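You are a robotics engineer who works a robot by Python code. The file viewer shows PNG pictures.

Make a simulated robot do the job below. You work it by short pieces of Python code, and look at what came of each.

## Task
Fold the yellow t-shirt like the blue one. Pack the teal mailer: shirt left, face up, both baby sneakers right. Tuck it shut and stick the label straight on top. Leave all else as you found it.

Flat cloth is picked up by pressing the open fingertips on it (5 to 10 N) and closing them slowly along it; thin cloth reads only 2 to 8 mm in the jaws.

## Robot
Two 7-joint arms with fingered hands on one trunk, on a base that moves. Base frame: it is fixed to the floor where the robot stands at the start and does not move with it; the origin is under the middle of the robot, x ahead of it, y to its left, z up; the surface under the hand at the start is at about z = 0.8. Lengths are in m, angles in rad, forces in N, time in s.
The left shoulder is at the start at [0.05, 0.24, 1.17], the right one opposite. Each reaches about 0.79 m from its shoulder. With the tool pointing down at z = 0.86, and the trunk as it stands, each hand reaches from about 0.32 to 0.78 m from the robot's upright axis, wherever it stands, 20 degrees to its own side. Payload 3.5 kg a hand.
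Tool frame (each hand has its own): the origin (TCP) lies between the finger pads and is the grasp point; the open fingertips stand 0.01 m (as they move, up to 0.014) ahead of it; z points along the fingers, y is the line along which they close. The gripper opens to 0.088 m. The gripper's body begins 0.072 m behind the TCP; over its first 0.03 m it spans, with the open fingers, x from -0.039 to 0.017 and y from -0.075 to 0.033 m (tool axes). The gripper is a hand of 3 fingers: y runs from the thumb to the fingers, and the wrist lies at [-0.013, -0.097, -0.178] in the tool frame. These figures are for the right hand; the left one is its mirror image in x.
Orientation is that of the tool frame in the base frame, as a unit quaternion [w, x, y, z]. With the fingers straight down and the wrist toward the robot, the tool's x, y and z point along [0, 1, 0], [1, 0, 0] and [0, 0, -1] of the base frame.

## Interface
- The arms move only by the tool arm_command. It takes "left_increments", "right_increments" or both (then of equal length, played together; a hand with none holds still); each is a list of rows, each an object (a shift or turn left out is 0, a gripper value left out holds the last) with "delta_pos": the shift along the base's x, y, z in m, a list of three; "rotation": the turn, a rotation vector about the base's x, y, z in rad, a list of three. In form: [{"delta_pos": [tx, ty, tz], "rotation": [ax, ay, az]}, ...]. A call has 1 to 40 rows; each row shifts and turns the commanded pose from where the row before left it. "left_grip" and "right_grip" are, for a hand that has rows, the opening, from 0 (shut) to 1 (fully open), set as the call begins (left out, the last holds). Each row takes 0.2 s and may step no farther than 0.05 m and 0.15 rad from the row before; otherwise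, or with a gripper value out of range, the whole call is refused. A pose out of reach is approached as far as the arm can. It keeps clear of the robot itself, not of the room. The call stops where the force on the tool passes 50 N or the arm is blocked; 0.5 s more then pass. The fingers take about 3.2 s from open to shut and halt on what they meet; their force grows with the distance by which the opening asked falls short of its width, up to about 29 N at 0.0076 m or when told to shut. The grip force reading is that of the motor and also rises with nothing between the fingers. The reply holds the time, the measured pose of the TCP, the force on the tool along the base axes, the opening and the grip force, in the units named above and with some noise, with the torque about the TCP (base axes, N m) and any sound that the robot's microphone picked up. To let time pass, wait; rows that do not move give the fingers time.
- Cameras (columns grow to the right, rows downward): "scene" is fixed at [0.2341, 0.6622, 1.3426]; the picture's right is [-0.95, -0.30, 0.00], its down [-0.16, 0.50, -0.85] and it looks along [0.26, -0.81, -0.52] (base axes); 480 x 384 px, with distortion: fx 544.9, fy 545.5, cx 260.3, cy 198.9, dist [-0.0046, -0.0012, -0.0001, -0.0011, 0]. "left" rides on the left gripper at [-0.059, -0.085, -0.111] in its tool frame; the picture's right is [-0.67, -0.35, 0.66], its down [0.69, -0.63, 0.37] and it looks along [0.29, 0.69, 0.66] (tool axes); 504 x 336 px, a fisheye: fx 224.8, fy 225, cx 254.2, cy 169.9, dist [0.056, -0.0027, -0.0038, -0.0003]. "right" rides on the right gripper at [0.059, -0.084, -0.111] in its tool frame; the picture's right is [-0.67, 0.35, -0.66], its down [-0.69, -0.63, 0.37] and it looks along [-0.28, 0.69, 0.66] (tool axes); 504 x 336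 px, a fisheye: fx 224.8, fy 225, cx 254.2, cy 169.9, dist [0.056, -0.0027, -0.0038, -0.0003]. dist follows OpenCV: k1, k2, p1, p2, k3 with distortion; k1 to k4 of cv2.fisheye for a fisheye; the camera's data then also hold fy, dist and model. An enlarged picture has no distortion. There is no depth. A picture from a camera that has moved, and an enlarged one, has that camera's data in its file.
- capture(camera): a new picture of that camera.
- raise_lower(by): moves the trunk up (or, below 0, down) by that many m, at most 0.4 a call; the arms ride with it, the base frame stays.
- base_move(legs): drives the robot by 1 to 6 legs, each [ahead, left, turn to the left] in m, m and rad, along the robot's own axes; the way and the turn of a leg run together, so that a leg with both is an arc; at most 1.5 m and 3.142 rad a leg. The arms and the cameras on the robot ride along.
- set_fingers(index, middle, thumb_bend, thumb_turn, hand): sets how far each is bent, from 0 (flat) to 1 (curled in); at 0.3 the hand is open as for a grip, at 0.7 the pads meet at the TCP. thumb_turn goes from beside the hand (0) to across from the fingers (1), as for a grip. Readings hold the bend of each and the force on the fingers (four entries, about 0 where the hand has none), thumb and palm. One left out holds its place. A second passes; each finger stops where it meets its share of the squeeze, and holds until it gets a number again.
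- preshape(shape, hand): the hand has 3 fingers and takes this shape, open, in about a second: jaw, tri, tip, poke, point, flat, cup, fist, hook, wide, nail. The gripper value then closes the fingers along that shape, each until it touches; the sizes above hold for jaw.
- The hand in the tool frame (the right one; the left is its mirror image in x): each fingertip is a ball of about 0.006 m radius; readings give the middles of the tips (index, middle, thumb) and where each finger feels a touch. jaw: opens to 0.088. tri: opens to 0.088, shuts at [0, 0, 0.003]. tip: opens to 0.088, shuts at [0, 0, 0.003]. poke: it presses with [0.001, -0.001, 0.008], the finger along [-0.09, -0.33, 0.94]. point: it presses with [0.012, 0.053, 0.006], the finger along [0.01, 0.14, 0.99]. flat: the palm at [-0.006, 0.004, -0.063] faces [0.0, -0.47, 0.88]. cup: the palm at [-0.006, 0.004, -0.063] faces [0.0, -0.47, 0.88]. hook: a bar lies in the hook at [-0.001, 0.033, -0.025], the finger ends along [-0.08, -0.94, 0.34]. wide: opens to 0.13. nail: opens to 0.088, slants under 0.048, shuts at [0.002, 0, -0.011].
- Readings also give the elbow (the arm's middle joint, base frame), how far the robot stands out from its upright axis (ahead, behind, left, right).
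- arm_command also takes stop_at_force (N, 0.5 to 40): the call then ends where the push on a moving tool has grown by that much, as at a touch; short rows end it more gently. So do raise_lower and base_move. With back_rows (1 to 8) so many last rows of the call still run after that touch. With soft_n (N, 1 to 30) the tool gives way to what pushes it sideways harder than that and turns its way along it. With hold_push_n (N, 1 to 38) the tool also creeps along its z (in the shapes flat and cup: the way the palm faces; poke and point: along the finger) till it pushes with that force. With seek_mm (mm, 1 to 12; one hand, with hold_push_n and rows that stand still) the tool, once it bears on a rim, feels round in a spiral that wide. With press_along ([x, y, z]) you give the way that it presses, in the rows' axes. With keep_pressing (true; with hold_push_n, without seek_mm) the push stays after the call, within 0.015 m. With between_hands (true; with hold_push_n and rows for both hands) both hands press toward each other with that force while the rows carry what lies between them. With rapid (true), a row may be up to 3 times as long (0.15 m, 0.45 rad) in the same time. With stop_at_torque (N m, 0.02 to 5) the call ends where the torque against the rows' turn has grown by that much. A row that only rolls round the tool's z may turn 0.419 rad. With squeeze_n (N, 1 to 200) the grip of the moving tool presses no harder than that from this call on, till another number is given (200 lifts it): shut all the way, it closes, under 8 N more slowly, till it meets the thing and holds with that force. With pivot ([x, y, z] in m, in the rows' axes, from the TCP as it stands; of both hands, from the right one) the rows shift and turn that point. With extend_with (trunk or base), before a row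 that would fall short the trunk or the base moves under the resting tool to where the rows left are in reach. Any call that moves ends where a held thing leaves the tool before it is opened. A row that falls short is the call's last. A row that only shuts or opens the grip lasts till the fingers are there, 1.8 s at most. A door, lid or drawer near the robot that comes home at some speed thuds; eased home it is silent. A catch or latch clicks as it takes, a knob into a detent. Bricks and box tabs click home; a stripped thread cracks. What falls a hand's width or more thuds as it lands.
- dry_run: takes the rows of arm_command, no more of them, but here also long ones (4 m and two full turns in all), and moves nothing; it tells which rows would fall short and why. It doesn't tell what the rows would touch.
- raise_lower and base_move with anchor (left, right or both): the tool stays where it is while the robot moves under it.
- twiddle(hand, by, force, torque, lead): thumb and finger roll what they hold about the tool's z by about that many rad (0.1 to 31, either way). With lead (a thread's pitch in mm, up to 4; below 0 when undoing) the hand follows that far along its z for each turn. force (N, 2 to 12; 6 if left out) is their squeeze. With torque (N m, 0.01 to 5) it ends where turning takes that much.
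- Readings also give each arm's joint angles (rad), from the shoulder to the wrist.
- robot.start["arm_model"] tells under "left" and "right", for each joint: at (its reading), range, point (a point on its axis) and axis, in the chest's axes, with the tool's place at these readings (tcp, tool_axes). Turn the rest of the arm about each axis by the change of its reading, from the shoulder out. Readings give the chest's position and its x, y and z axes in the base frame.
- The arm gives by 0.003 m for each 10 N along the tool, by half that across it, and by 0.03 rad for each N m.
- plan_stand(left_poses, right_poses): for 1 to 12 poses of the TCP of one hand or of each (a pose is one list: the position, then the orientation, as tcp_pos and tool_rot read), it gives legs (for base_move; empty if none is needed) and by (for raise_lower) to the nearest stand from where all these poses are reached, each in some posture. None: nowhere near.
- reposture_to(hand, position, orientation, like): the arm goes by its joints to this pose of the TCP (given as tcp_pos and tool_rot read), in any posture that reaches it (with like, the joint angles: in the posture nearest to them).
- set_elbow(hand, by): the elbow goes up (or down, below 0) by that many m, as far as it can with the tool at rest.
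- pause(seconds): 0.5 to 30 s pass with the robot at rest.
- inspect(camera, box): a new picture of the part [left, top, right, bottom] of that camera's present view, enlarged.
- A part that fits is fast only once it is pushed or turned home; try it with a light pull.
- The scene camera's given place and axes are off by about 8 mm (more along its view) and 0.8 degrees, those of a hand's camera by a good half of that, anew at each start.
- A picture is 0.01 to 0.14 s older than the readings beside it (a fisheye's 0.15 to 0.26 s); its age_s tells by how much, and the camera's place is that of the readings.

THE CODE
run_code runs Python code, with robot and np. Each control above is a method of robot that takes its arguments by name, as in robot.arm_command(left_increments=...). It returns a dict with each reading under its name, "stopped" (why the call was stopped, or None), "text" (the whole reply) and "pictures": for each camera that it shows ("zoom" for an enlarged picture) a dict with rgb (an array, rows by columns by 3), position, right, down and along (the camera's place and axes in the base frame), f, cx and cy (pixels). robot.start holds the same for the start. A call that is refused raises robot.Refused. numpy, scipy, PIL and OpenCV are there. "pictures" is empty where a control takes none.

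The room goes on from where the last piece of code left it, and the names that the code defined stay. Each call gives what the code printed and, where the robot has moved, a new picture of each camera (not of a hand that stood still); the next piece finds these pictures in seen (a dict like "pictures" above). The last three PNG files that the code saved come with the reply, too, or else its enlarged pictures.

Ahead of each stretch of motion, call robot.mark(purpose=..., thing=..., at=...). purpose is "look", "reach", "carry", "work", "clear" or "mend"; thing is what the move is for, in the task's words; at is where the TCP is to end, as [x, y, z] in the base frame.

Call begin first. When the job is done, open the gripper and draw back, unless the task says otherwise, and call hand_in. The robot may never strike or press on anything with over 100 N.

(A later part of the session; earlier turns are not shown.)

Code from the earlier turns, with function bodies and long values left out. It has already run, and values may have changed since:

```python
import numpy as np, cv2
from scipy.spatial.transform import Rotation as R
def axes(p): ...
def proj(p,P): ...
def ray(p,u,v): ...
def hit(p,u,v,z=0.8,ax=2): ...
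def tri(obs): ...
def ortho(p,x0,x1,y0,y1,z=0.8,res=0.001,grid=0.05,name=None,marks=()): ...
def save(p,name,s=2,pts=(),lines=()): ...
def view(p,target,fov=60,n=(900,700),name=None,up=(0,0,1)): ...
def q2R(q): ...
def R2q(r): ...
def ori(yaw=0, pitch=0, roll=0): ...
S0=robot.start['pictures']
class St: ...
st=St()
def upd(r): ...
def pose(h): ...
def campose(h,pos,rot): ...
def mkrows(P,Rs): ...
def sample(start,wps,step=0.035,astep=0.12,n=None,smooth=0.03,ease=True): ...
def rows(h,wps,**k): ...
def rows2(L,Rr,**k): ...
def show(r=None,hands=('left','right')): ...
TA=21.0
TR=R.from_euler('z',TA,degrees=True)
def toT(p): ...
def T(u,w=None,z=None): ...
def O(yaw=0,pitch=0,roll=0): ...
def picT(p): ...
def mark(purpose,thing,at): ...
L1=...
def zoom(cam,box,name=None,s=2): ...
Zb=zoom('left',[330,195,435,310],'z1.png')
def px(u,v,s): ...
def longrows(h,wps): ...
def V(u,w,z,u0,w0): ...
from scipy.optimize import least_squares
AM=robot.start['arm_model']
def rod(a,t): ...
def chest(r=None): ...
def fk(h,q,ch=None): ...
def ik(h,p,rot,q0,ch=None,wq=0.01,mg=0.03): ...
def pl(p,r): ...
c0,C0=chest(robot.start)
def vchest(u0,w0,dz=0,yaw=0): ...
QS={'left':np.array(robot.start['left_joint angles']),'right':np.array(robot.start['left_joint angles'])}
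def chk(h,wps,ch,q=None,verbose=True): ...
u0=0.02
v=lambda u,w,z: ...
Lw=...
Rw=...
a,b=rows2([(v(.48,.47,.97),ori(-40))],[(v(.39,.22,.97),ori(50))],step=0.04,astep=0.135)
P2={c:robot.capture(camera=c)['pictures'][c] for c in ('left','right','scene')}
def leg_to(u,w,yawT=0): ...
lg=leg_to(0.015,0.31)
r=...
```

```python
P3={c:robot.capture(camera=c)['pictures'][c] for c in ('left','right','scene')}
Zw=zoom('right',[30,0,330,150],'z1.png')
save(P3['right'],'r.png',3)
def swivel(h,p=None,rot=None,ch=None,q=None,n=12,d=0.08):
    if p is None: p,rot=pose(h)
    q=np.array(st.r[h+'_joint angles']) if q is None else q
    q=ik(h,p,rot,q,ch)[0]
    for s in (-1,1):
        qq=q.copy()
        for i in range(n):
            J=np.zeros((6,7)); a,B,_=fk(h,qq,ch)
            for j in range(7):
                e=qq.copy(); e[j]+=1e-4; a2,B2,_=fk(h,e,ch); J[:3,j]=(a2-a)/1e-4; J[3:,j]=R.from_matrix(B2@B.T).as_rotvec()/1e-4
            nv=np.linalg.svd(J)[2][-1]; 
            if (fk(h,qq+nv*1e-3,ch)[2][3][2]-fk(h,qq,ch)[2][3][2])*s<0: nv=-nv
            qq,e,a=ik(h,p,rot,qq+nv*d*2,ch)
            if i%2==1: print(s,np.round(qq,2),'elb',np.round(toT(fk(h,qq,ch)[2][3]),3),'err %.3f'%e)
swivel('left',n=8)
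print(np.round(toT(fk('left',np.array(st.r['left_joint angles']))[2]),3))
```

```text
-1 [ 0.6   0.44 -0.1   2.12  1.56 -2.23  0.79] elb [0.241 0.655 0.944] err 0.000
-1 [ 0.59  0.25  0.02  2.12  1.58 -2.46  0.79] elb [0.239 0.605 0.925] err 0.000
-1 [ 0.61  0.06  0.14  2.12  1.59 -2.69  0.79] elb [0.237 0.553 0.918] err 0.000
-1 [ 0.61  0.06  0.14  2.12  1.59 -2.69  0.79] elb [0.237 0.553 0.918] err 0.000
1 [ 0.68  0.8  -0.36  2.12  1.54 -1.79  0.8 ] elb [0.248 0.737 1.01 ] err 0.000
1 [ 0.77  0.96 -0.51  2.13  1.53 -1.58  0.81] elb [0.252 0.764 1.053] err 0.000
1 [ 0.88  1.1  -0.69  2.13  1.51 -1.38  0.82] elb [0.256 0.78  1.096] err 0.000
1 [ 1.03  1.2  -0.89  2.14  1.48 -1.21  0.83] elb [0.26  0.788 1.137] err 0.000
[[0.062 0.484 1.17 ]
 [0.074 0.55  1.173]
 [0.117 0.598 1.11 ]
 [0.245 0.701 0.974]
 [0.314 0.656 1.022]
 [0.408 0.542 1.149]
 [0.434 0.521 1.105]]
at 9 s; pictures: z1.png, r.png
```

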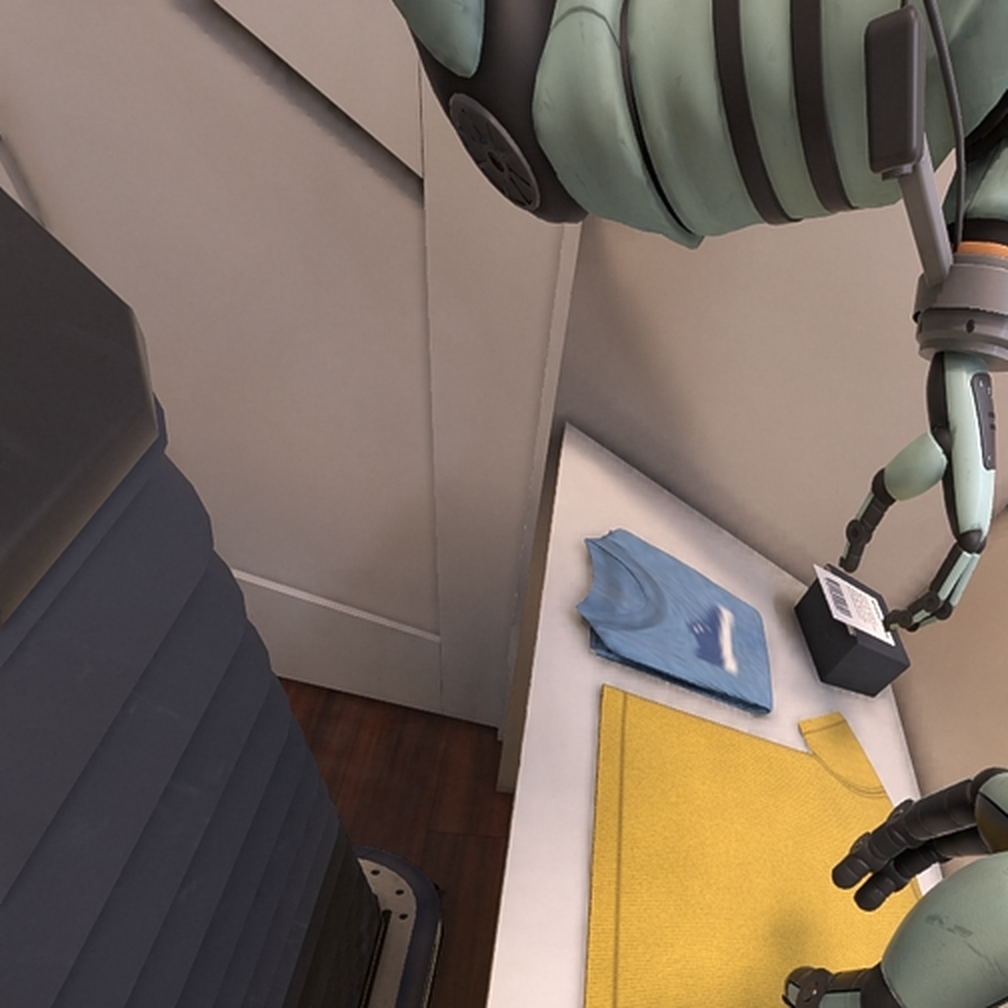

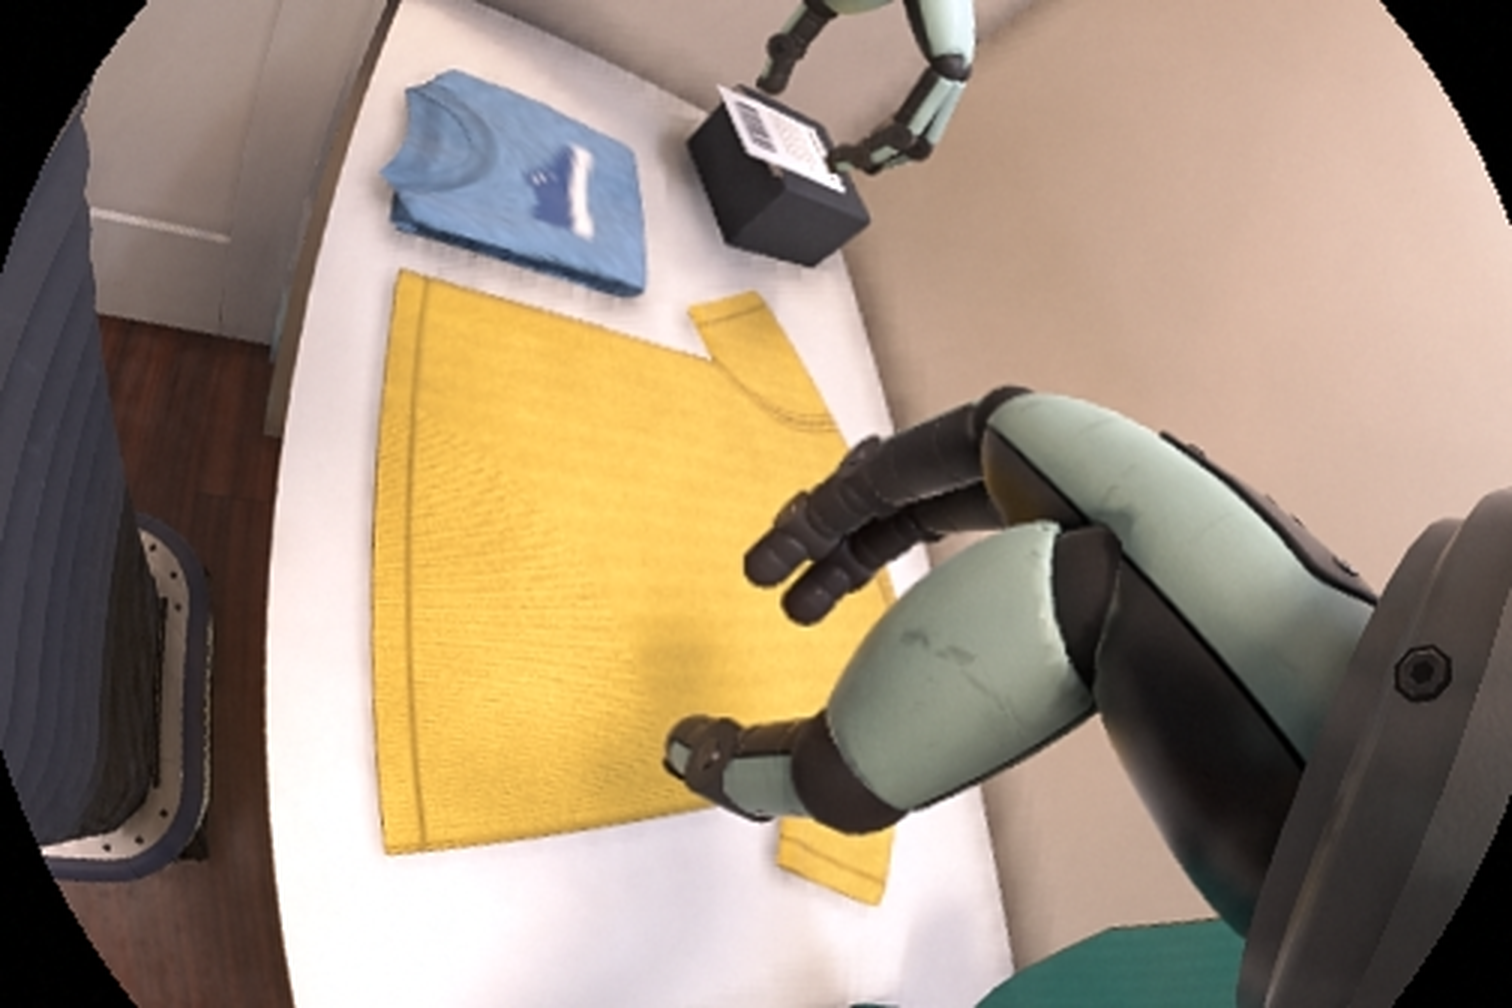

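```python
v=lambda u,w,z: T(u,w+0.07,z)
Lw=[(v(.57,.49,.812),O(-60)),(v(.57,.385,.92),O(-75)),(v(.57,.27,.82),O(-90)),(v(.45,.25,.92),O(-90)),(v(.35,.195,.812),O(-90)),(v(.35,.24,.855),O(-90)),(v(.35,.28,.815),O(-90)),(v(.5,.4,.92),O(-70)),(v(.66,.36,.812),O(-45))]
Rw=[(v(.35,.425,.812),O(90)),(v(.35,.385,.855),O(90)),(v(.35,.34,.815),O(90)),(v(.42,.15,.92),O(70)),(v(.56,.14,.812),O(60)),(v(.56,.24,.92),O(75)),(v(.56,.34,.82),O(90)),(v(.5,.22,.92),O(70)),(v(.66,.26,.812),O(45))]
d=robot.dry_run(left_increments=longrows('left',Lw),right_increments=longrows('right',Rw))['text']; print(d)
Z3l=zoom('left',[230,20,500,290]); Z3r=zoom('right',[90,20,330,310])
mark('mend','left elbow off the wall',T(.478,.40,.97))
r=upd(robot.base_move(legs=[[0,-0.07,0]])); show(); print([l for l in r['text'].split('\n') if ':' not in l])
P4={c:robot.capture(camera=c)['pictures'][c] for c in ('left','right','scene')}
Z4l=zoom('left',[230,20,500,320]); Z4r=zoom('right',[90,20,330,310])
a=ortho(picT(Z4l),0.27,0.77,0.03,0.63,res=0.0006,name='o1.png'); b=ortho(picT(Z4r),0.27,0.77,0.03,0.63,res=0.0006,name='o2.png')
```

```text
every row is in reach
left fingertips at the last pose, as now bent (base frame): [[0.482, 0.624, 0.809], [0.488, 0.637, 0.809], [0.439, 0.649, 0.81]]
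right fingertips at the last pose, as now bent (base frame): [[0.502, 0.568, 0.811], [0.515, 0.563, 0.811], [0.487, 0.522, 0.811]]
t 10.6 stopped None base [-0.0703, 0.2298, 0.368] trunk [-0.25, 0.205]
  left T [0.4776 0.399  0.9695] yaw/pitch/roll [-39.8   0.1   0.1] F [0.5 1.2 0.4] w 0.0375 gf 0.0 ff [0.0, 0.0, 0.1, 0.1, 0.0, 0.1] elbT [0.245 0.63  0.974]
  right T [0.3886 0.1492 0.9708] yaw/pitch/roll [49.9 -0.1  0.3] F [ 0.6 -0.8  0.5] w 0.0372 gf 0.1 ff [0.0, 0.1, 0.0, 0.0, 0.1, 0.0] elbT [ 0.229 -0.072  0.923]
[]
at 11 s; pictures: scene, right, left, o1.png, o2.png
```

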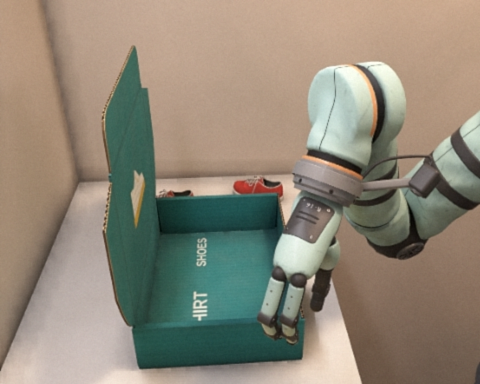

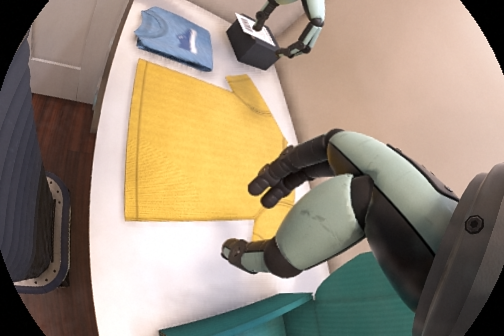

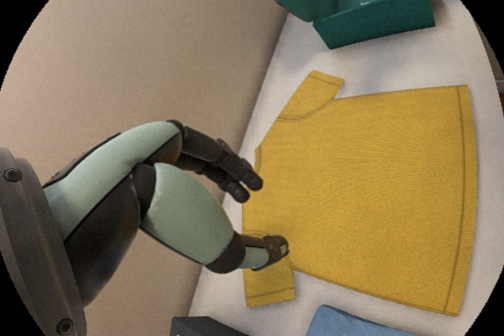

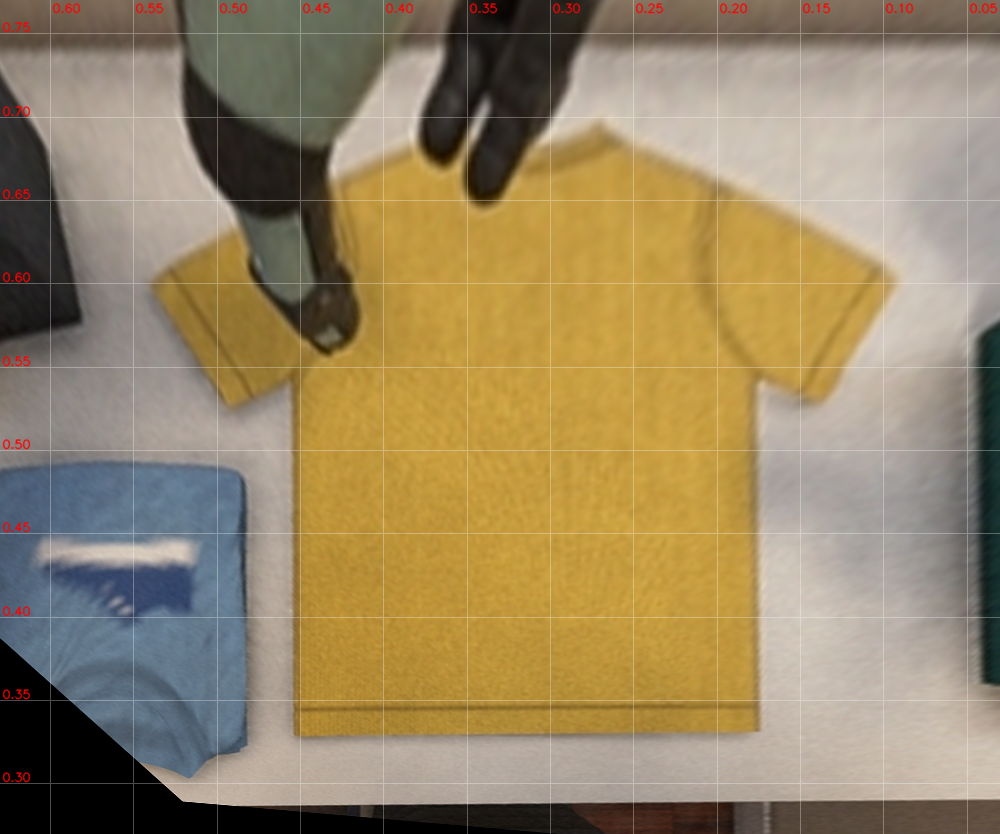

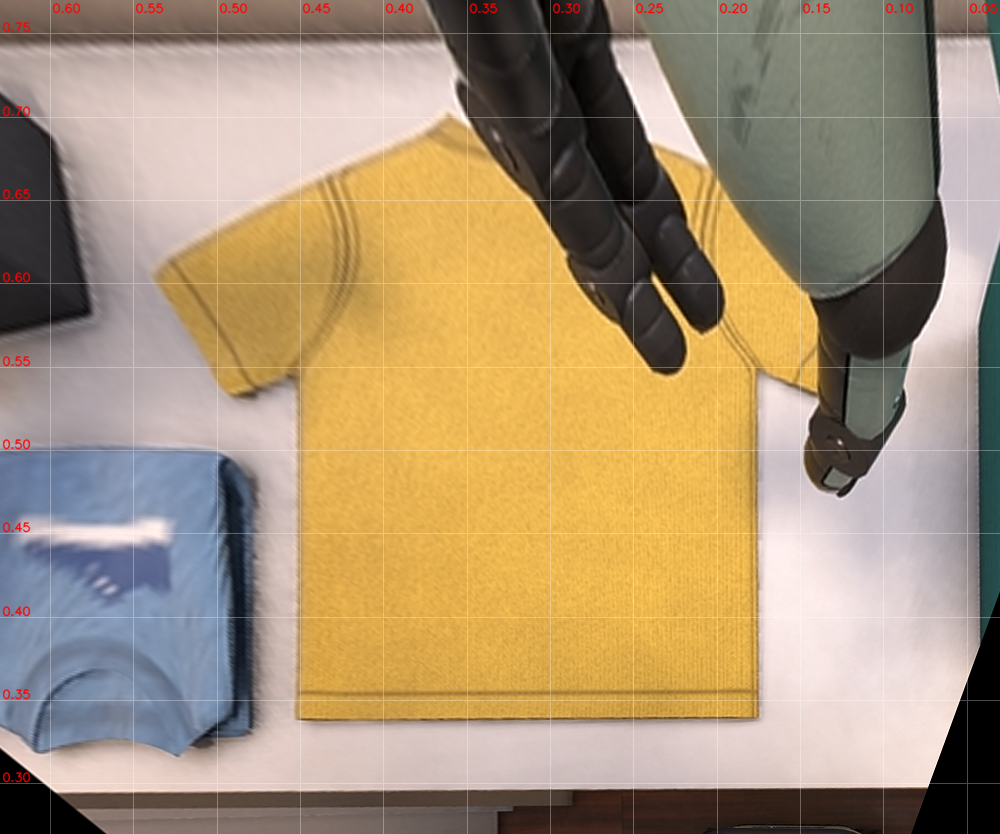

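```python
def ymask(im):
    f=im.astype(np.float32); return np.clip(((f[...,0]+f[...,1])/2-f[...,2])/(f.sum(2)/3+10)/0.55,0,1)
ZC=0.802; res=0.0005; X0,X1,Y0,Y1=0.27,0.77,0.03,0.63
feat=dict(hemL=(0.329,0.453),hemR=(0.332,0.175),armL=(0.541,0.455),armR=(0.543,0.176),slLu=(0.598,0.539),slRu=(0.603,0.092),slLl=(0.526,0.492),slRl=(0.529,0.138),colR=(0.697,0.269))
ref=ymask(ortho(picT(Z4l),X0,X1,Y0,Y1,z=ZC,res=res,grid=0))
views=dict(S0l=('left',S0['left']),L1=('left',L1),Z3l=('left',Z3l),Z4l=('left',Z4l),Z3r=('right',Z3r),Z4r=('right',Z4r),P2l=('left',P2['left']),P2r=('right',P2['right']))
obs=[]
for n,(h,p) in views.items():
    im=ortho(picT(p),X0,X1,Y0,Y1,z=ZC,res=res,grid=0); m=ymask(im); s=''
    for k,(u,w) in feat.items():
        r_,c_=int(round((X1-u)/res)),int(round((Y1-w)/res)); a=26;b=36
        t=ref[r_-a:r_+a,c_-a:c_+a]; win=m[r_-a-b:r_+a+b,c_-a-b:c_+a+b]
        sc=cv2.matchTemplate(win,t,cv2.TM_CCOEFF_NORMED); _,mx,_,lo=cv2.minMaxLoc(sc)
        du,dw=-(lo[1]-b)*res,-(lo[0]-b)*res
        pat=im[r_-a+lo[1]-b:r_+a+lo[1]-b,c_-a+lo[0]-b:c_+a+lo[0]-b]
        if mx>0.95 and pat.sum(2).min()>150:
            obs.append((n,k,np.array([u+du,w+dw,ZC]))); s+=' %s(%.1f,%.1f)'%(k,du*1e3,dw*1e3)
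    print(n,s)
Zfl=zoom('left',[220,160,310,280]); Zfr=zoom('right',[205,160,295,280])
for h,z in (('left',Zfl),('right',Zfr)):
    p,rot=pose(h); save(z,h+'f.png',2,pts=[p+rot.apply(t) for t in st.r[h+'_fingertips']])
```

```text
S0l  slRu(4.0,3.5)
L1  hemL(2.0,-11.5) armL(0.0,-12.0) slLu(-2.5,-12.0) slLl(-0.5,-10.5) colR(-0.5,-9.5)
Z3l  hemL(0.0,-4.5) hemR(0.0,-3.0) armL(0.0,-4.0) armR(-0.5,-3.0) slRu(-1.5,-3.5) slLl(0.0,-3.5) slRl(0.0,-4.5) colR(-1.0,-3.0)
Z4l  hemL(0.0,0.0) hemR(0.0,0.0) armL(0.0,0.0) armR(0.0,0.0) slLu(0.0,0.0) slRu(0.0,0.0) slLl(0.0,0.0) slRl(0.0,0.0) colR(0.0,0.0)
Z3r  hemL(8.5,-6.5) hemR(7.0,-4.5) armL(3.0,-8.0) slLu(4.5,-7.5) slLl(3.5,-7.5)
Z4r  hemL(9.0,-3.0) hemR(7.5,-1.5) armL(4.0,-4.5) armR(4.0,-2.5) slLu(4.5,-4.0) slLl(4.5,-3.5)
P2l 
P2r  hemR(9.0,4.5) armR(8.5,4.5) slRl(8.5,5.0) colR(8.0,4.0)
at 11 s; pictures: leftf.png, rightf.png
```

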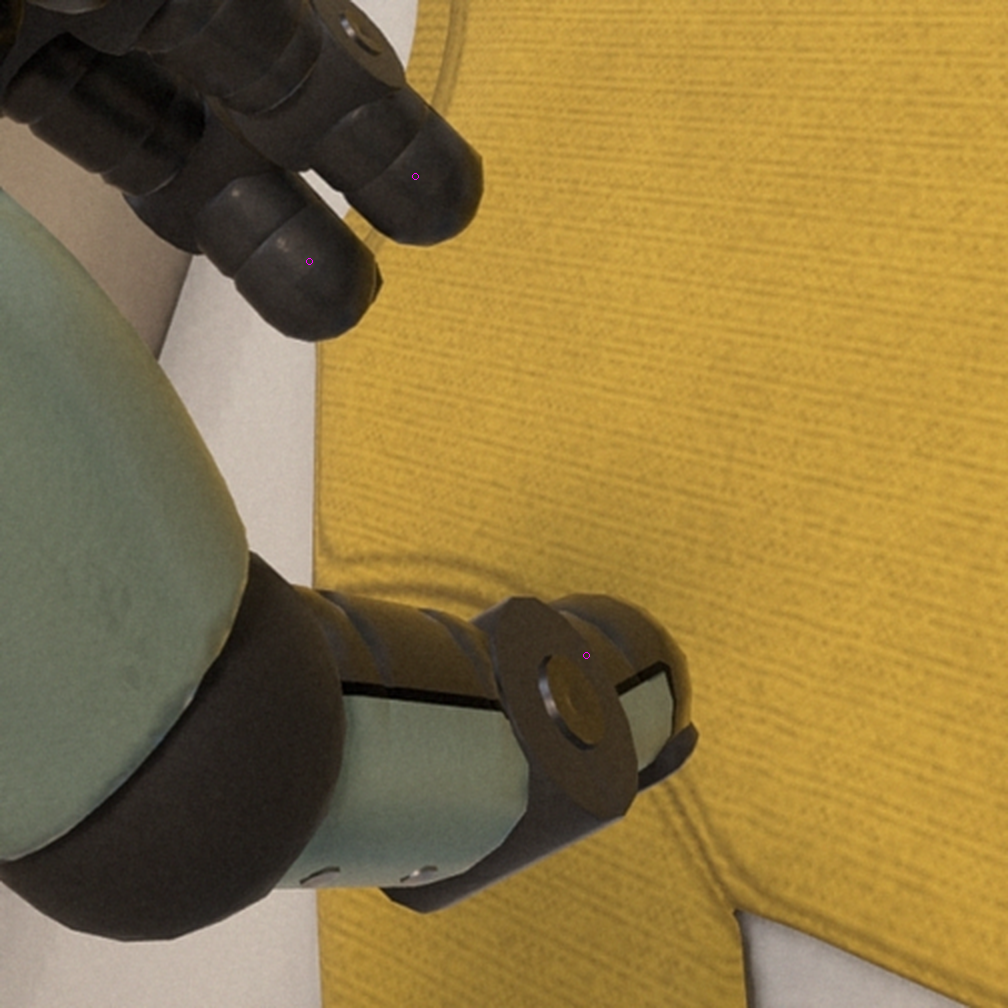

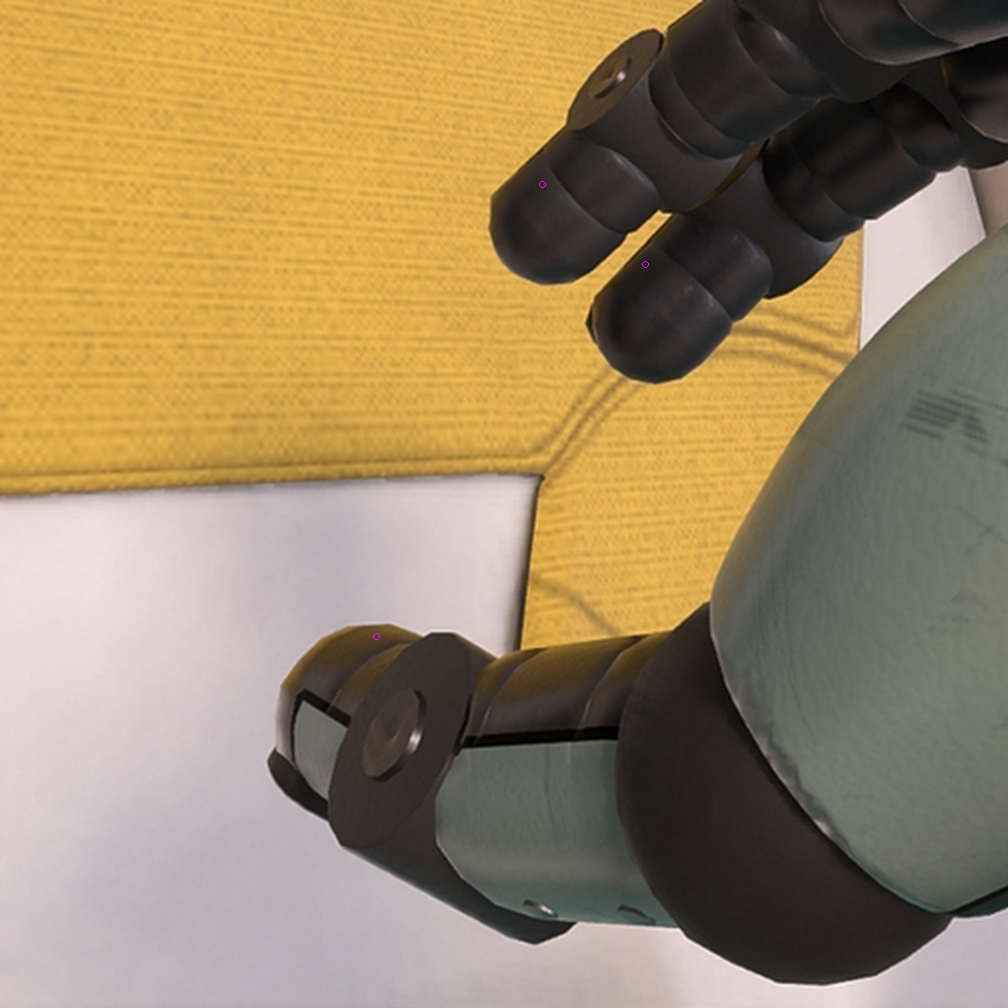

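```python
lib4=r'''
CAL={'left':np.zeros(6),'right':np.zeros(6),'scene':np.zeros(6)}
def corr(p,x):
    A=axes(p); q=dict(p); q['position']=np.asarray(p['position'])+x[:3]@A
    B=R.from_rotvec(x[3:]).as_matrix().T@A; q['right'],q['down'],q['along']=B
    return q
def CT(h,p): return picT(corr(p,CAL[h]))
def grab(h): return CT(h,robot.capture(camera=h)['pictures'][h])
def zoomT(h,box,name=None,s=2): return CT(h,zoom(h,box,name,s))
def tipsT(h):
    p,rot=pose(h); return np.array([toT(p+rot.apply(t)) for t in st.r[h+'_fingertips']])
def notes(r): print('NOTES',[l for l in r['text'].split('\n') if not any(l.startswith(k) for k in ('t:','left_','right_','trunk','robot x','stands out','chest'))])
'''
open('lib4.py','w').write(lib4); exec(lib4)
O_=[(n,k,views[n][0],picT(views[n][1]),proj(picT(views[n][1]),X)) for n,k,X in obs]
tipobs=[]
for h,z,uvs in (('left',Zfl,[(421,184),(314,273),(606,672)]),('right',Zfr,[(553,220),(659,317),(362,700)])):
    for i,(t,uv) in enumerate(zip(tipsT(h),uvs)): tipobs.append((h,picT(z),t,px(*uv,2),0.0008 if i<2 else 0.0015))
fk_=list(feat); stand={'S0l':0,'L1':0,'P2l':0,'P2r':0,'Z3l':1,'Z3r':1,'Z4l':2,'Z4r':2}
def perp(p,uv,X):
    d=ray(p,*uv); e=X-p['position']; return e-d*(e@d)
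def fun(x):
    cal={'left':x[:6],'right':x[6:12]}; z=x[12]; pts=x[13:13+2*len(fk_)].reshape(-1,2); so=np.vstack([x[-4:].reshape(2,2),[0,0]]); out=[]
    for n,k,h,p,uv in O_:
        X=np.array([*(pts[fk_.index(k)]+so[stand[n]]),z]); out+=list(perp(corr(p,cal[h]),uv,X)/0.0007)
    for h,p,t,uv,s in tipobs: out+=list(perp(corr(p,cal[h]),uv,t)/s)
    for h in cal: out+=list(cal[h][:3]/0.003)+list(cal[h][3:]/0.006)
    out+=list(x[-4:]/0.003)
    return np.array(out)
x0=np.concatenate([np.zeros(12),[0.802],np.array(list(feat.values())).ravel(),np.zeros(4)])
s=least_squares(fun,x0,x_scale=0.003); x=s.x; print('rms',np.sqrt(np.mean(s.fun**2)))
CAL['left'],CAL['right']=x[:6],x[6:12]; print(np.round(x[:6],4),np.round(x[6:12],4),'z',x[12],'stand',np.round(x[-4:],4))
FE=dict(zip(fk_,x[13:13+2*len(fk_)].reshape(-1,2))); print({k:np.round(v,4) for k,v in FE.items()})
Zb4=zoomT('right',[125,0,225,80])
ortho(CT('left',Zb),0.28,0.52,0.44,0.68,z=0.815,res=0.0004,grid=0.02,name='o1.png');
ortho(Zb4,0.28,0.52,0.44,0.68,z=0.815,res=0.0004,grid=0.02,name='o2.png');
```

```text
rms 0.5597429728437677
[ 0.0004  0.0003  0.0092  0.0036 -0.005  -0.0037] [-0.0012 -0.0041  0.0039 -0.002   0.003  -0.0047] z 0.8037319579456987 stand [ 0.0013 -0.0012 -0.0001 -0.0019]
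{'hemL': array([0.3383, 0.4483]), 'hemR': array([0.3411, 0.1773]), 'armL': array([0.5441, 0.4506]), 'armR': array([0.5474, 0.178 ]), 'slLu': array([0.5996, 0.533 ]), 'slRu': array([0.6064, 0.0957]), 'slLl': array([0.5292, 0.4873]), 'slRl': array([0.5338, 0.1409]), 'colR': array([0.6983, 0.2689])}
at 11 s; pictures: o1.png, o2.png
```

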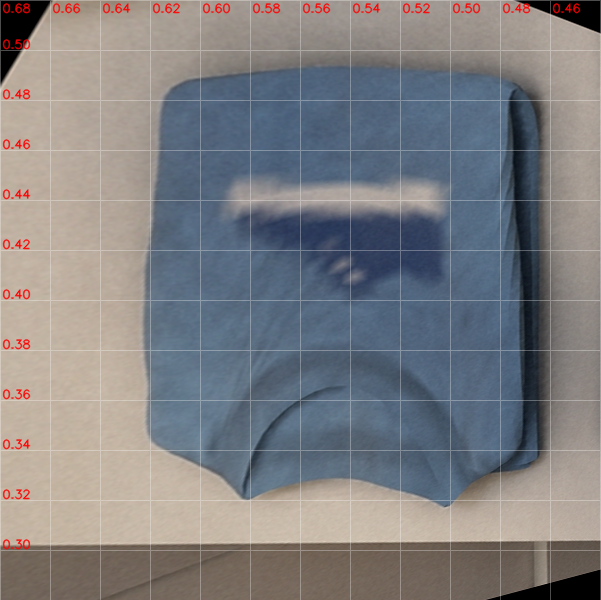

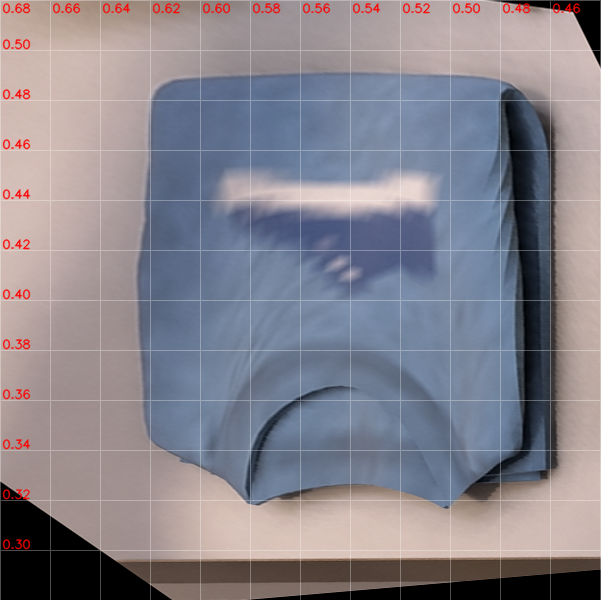

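```python
def go(L=None,Rr=None,check=True,quiet=False,**k):
    kw={a:k.pop(a) for a in ('step','astep','n','smooth','ease') if a in k}
    if L is not None and Rr is not None: a,b=rows2(L,Rr,**kw); inc=dict(left_increments=a,right_increments=b)
    elif L is not None: inc=dict(left_increments=rows('left',L,**kw))
    else: inc=dict(right_increments=rows('right',Rr,**kw))
    if check:
        d=robot.dry_run(**inc)['text']
        if not d.startswith('every'): print('NOT RUN:',d); raise RuntimeError('dry run')
    r=upd(robot.arm_command(**inc,**k))
    if not quiet: show(); notes(r)
    return r
gL=np.array([0.591,0.4915]); gR=np.array([0.353,0.4245])
mark('reach','yellow t-shirt, left cuff and hem corner',T(*gL,0.812))
go([(T(0.58,0.485,0.89),O(-55)),(T(*gL,0.826),O(-57))],[(T(0.355,0.40,0.89),O(88)),(T(*gR,0.826),O(90))],right_grip=0.31)
a=zoomT('left',[190,130,370,310],'z1.png'); b=zoomT('right',[140,130,320,310],'z2.png')
def below(h): return [[t[0],t[1],0.803] for t in tipsT(h)]
save(a,'z1.png',2,pts=below('left')); save(b,'z2.png',2,pts=below('right'))
```

```text
t 13.7 stopped None base [-0.0704, 0.2301, 0.368] trunk [-0.25, 0.205]
  left T [0.5908 0.4933 0.8249] yaw/pitch/roll [-56.7  -0.1  -0.1] F [0.5 0.9 1.8] w 0.0375 gf 0.1 ff [0.0, 0.0, 0.0, 0.0, 0.0, 0.1] elbT [0.262 0.593 0.963]
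  right T [0.353  0.4252 0.8275] yaw/pitch/roll [89.8  0.1 -0. ] F [ 0.4  0.6 -0.2] w 0.0286 gf 0.1 ff [0.1, 0.0, 0.0, 0.0, 0.0, 0.1] elbT [0.296 0.049 0.971]
NOTES ["left joints allow a turn about the tool's z of: [0.873, -1.396]", "right joints allow a turn about the tool's z of: [1.047, -1.222]"]
at 14 s; pictures: scene, right, left, z1.png, z2.png
```

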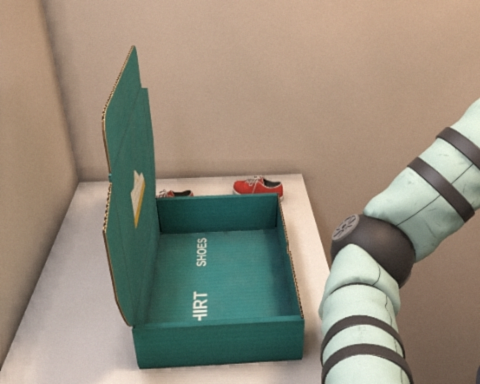

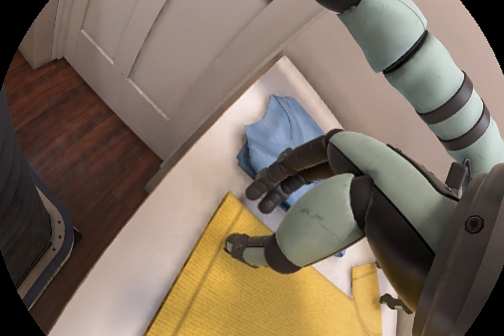

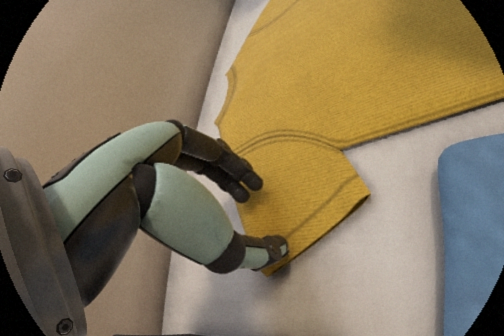

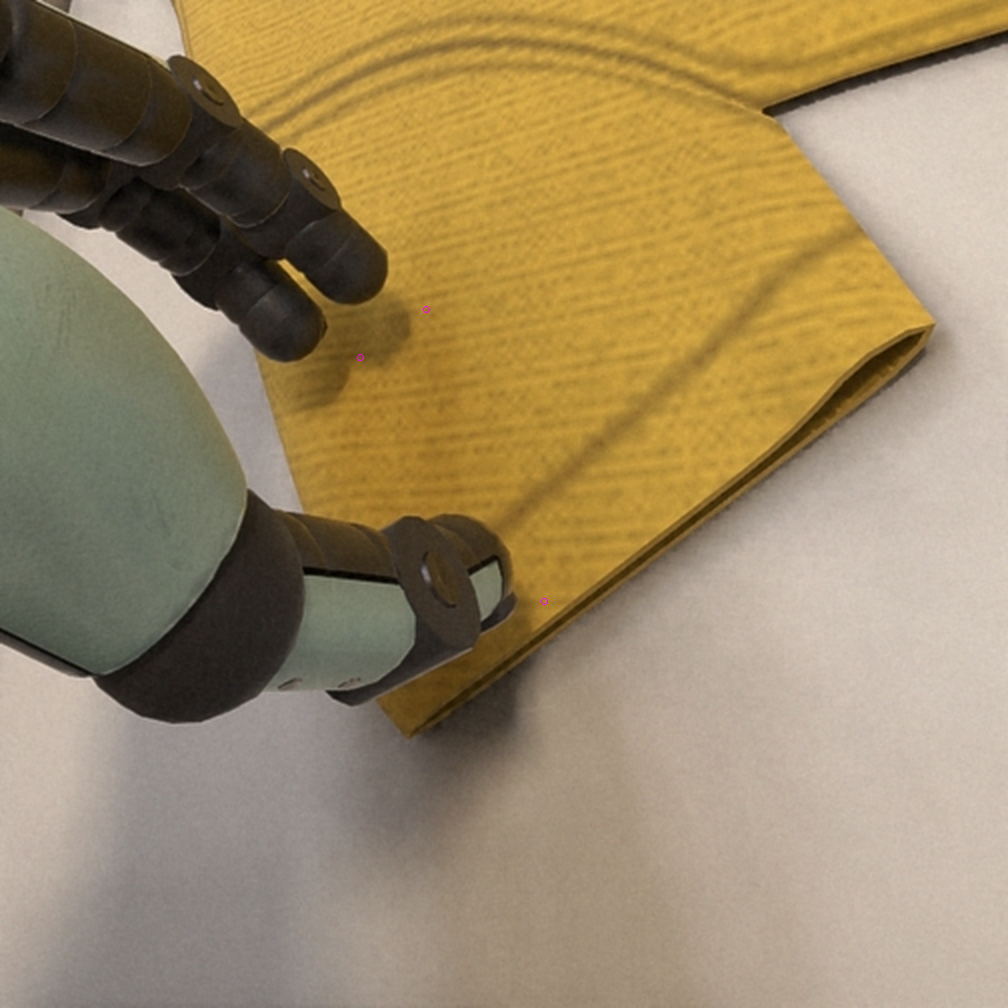

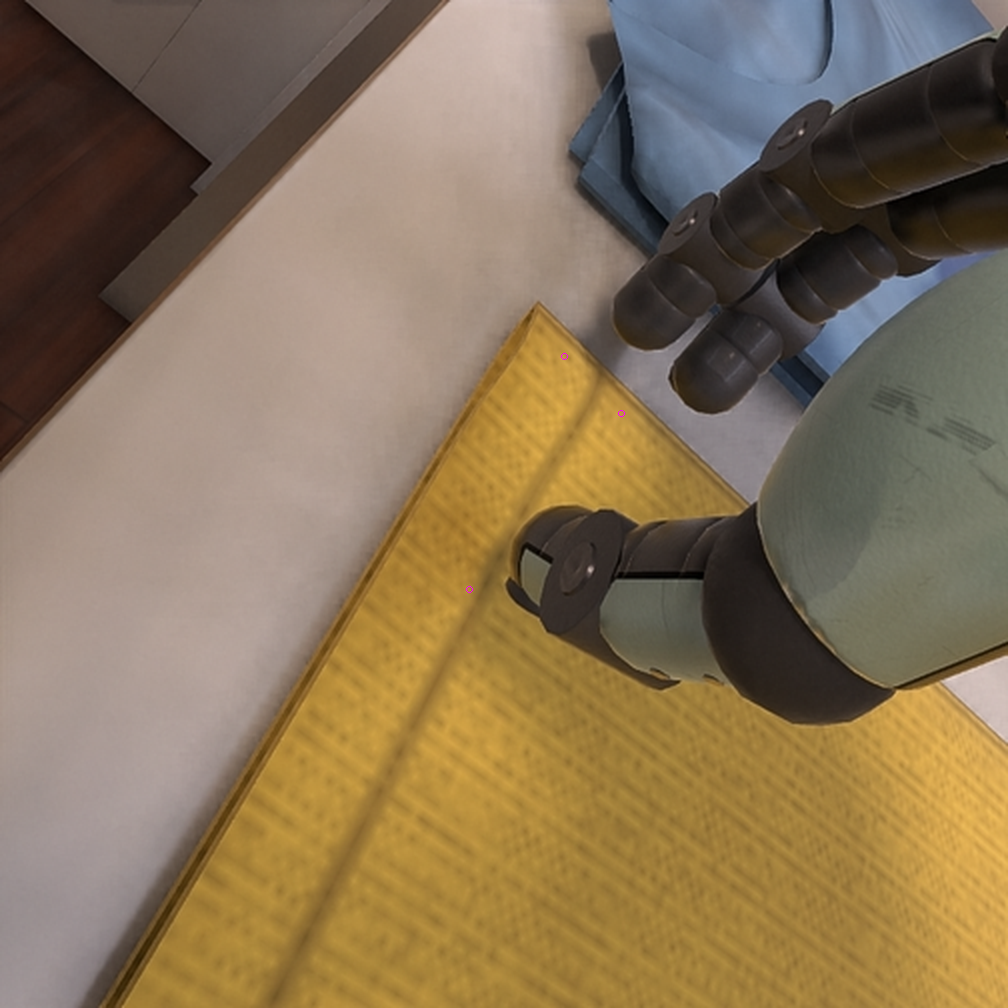

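```python
SZ={k:zoom('scene',b) for k,b in dict(lid=[70,30,230,190],box=[110,170,320,380],shoes=[140,140,300,240],lidlow=[80,170,200,340]).items()}
def still(n): return [dict(delta_pos=[0,0,0]) for i in range(n)]
def lin(d,n): return [dict(delta_pos=[float(x) for x in T(np.array(d,float))/n]) for i in range(n)]
mark('work','yellow t-shirt: pinch the left cuff and hem corner',T(*gL,0.811))
r=upd(robot.arm_command(left_increments=lin([0,0,-0.007],2)+still(5),right_increments=lin([0,0,-0.009],2)+still(5),hold_push_n=7)); show(); notes(r)
print(tipsT('left'),tipsT('right'))
```

```text
t 15.6 stopped None base [-0.0704, 0.2301, 0.368] trunk [-0.25, 0.205]
  left T [0.5906 0.4925 0.8115] yaw/pitch/roll [-56.7  -0.1  -0.1] F [-0.   1.6  1.9] w 0.0376 gf 0.0 ff [0.0, 0.0, 0.1, 0.0, 0.1, 0.0] elbT [0.26  0.589 0.96 ]
  right T [0.3519 0.4253 0.811 ] yaw/pitch/roll [89.8  0.1 -0.1] F [-0.6 -0.3  8. ] w 0.0279 gf 0.2 ff [0.1, 0.0, 0.0, 0.1, 0.1, 0.0] elbT [0.29  0.05  0.965]
NOTES ["left joints allow a turn about the tool's z of: [0.873, -1.571]", "right joints allow a turn about the tool's z of: [1.047, -1.222]"]
[[0.59908396 0.46967355 0.808888  ]
 [0.61249875 0.47584052 0.80866001]
 [0.57720134 0.51380006 0.8092221 ]] [[0.34656123 0.44476013 0.80791857]
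 [0.36095932 0.44422091 0.80815128]
 [0.35114987 0.40434603 0.80886469]]
at 16 s; pictures: scene, right, left, 062_zoom.png, 063_zoom.png, 064_zoom.png
```

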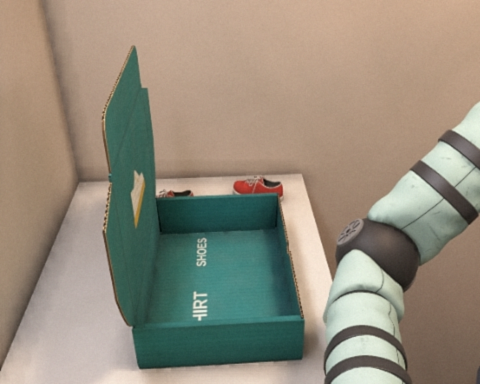

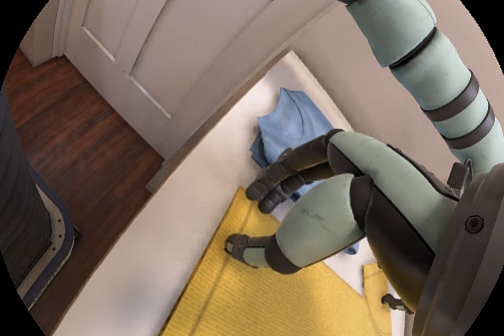

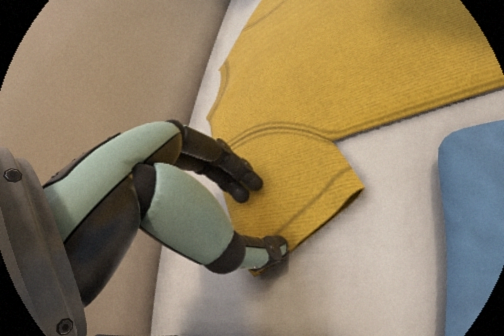

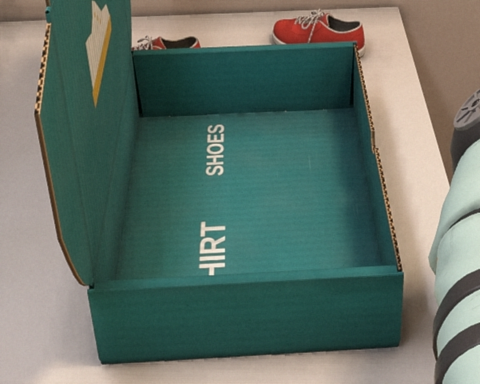

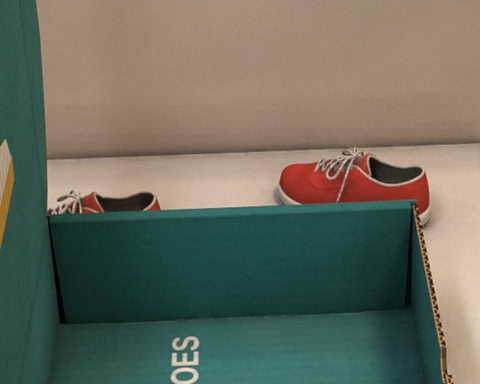

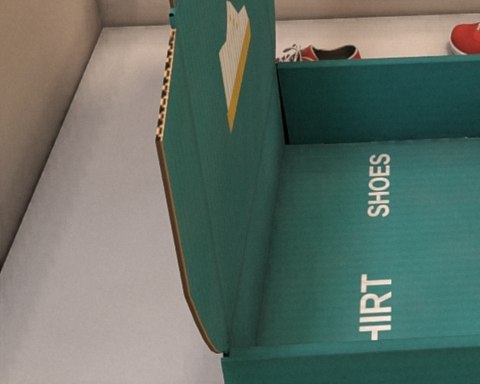

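```python
r=upd(robot.arm_command(left_increments=still(4),right_increments=still(4),hold_push_n=7)); show()
if r['left_force'][2]>5:
    nL=np.array([0.545,-0.838,0])
    r=upd(robot.arm_command(left_increments=lin(nL*0.014,7)+still(3),right_increments=lin([0,-0.009,0],5)+still(5),left_grip=0,right_grip=0,hold_push_n=7)); show(); notes(r)
    a=zoomT('left',[190,130,370,310],'z1.png'); b=zoomT('right',[140,130,320,310],'z2.png')
```

```text
t 16.7 stopped None base [-0.0704, 0.2301, 0.368] trunk [-0.25, 0.205]
  left T [0.5908 0.4926 0.8116] yaw/pitch/roll [-56.7  -0.    0. ] F [0.4 0.4 6.6] w 0.0361 gf 0.0 ff [0.0, 0.1, 0.0, 0.0, 0.1, 0.0] elbT [0.26  0.589 0.96 ]
  right T [0.352  0.4251 0.8113] yaw/pitch/roll [89.8  0.1 -0.1] F [-0.7  0.3  6.3] w 0.0269 gf 0.0 ff [0.0, 0.0, 0.0, 0.1, 0.1, 0.0] elbT [0.29  0.05  0.965]
t 19.2 stopped None base [-0.0704, 0.2301, 0.368] trunk [-0.25, 0.205]
  left T [0.598  0.4809 0.812 ] yaw/pitch/roll [-56.7  -0.1   0.1] F [-0.1  1.1  5.1] w 0.0 gf 29.1 ff [0.0, 0.0, 0.0, 0.1, 0.0, 0.1] elbT [0.268 0.582 0.963]
  right T [0.3518 0.4163 0.812 ] yaw/pitch/roll [89.8  0.2 -0.2] F [-0.8 -1.7  6.5] w 0.0 gf 28.3 ff [0.0, 0.0, 0.0, 0.0, 0.1, 0.0] elbT [0.291 0.041 0.964]
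NOTES ["left joints allow a turn about the tool's z of: [0.698, -1.571]", "right joints allow a turn about the tool's z of: [1.047, -1.222]"]
at 19 s; pictures: scene, right, left, z1.png, z2.png
```

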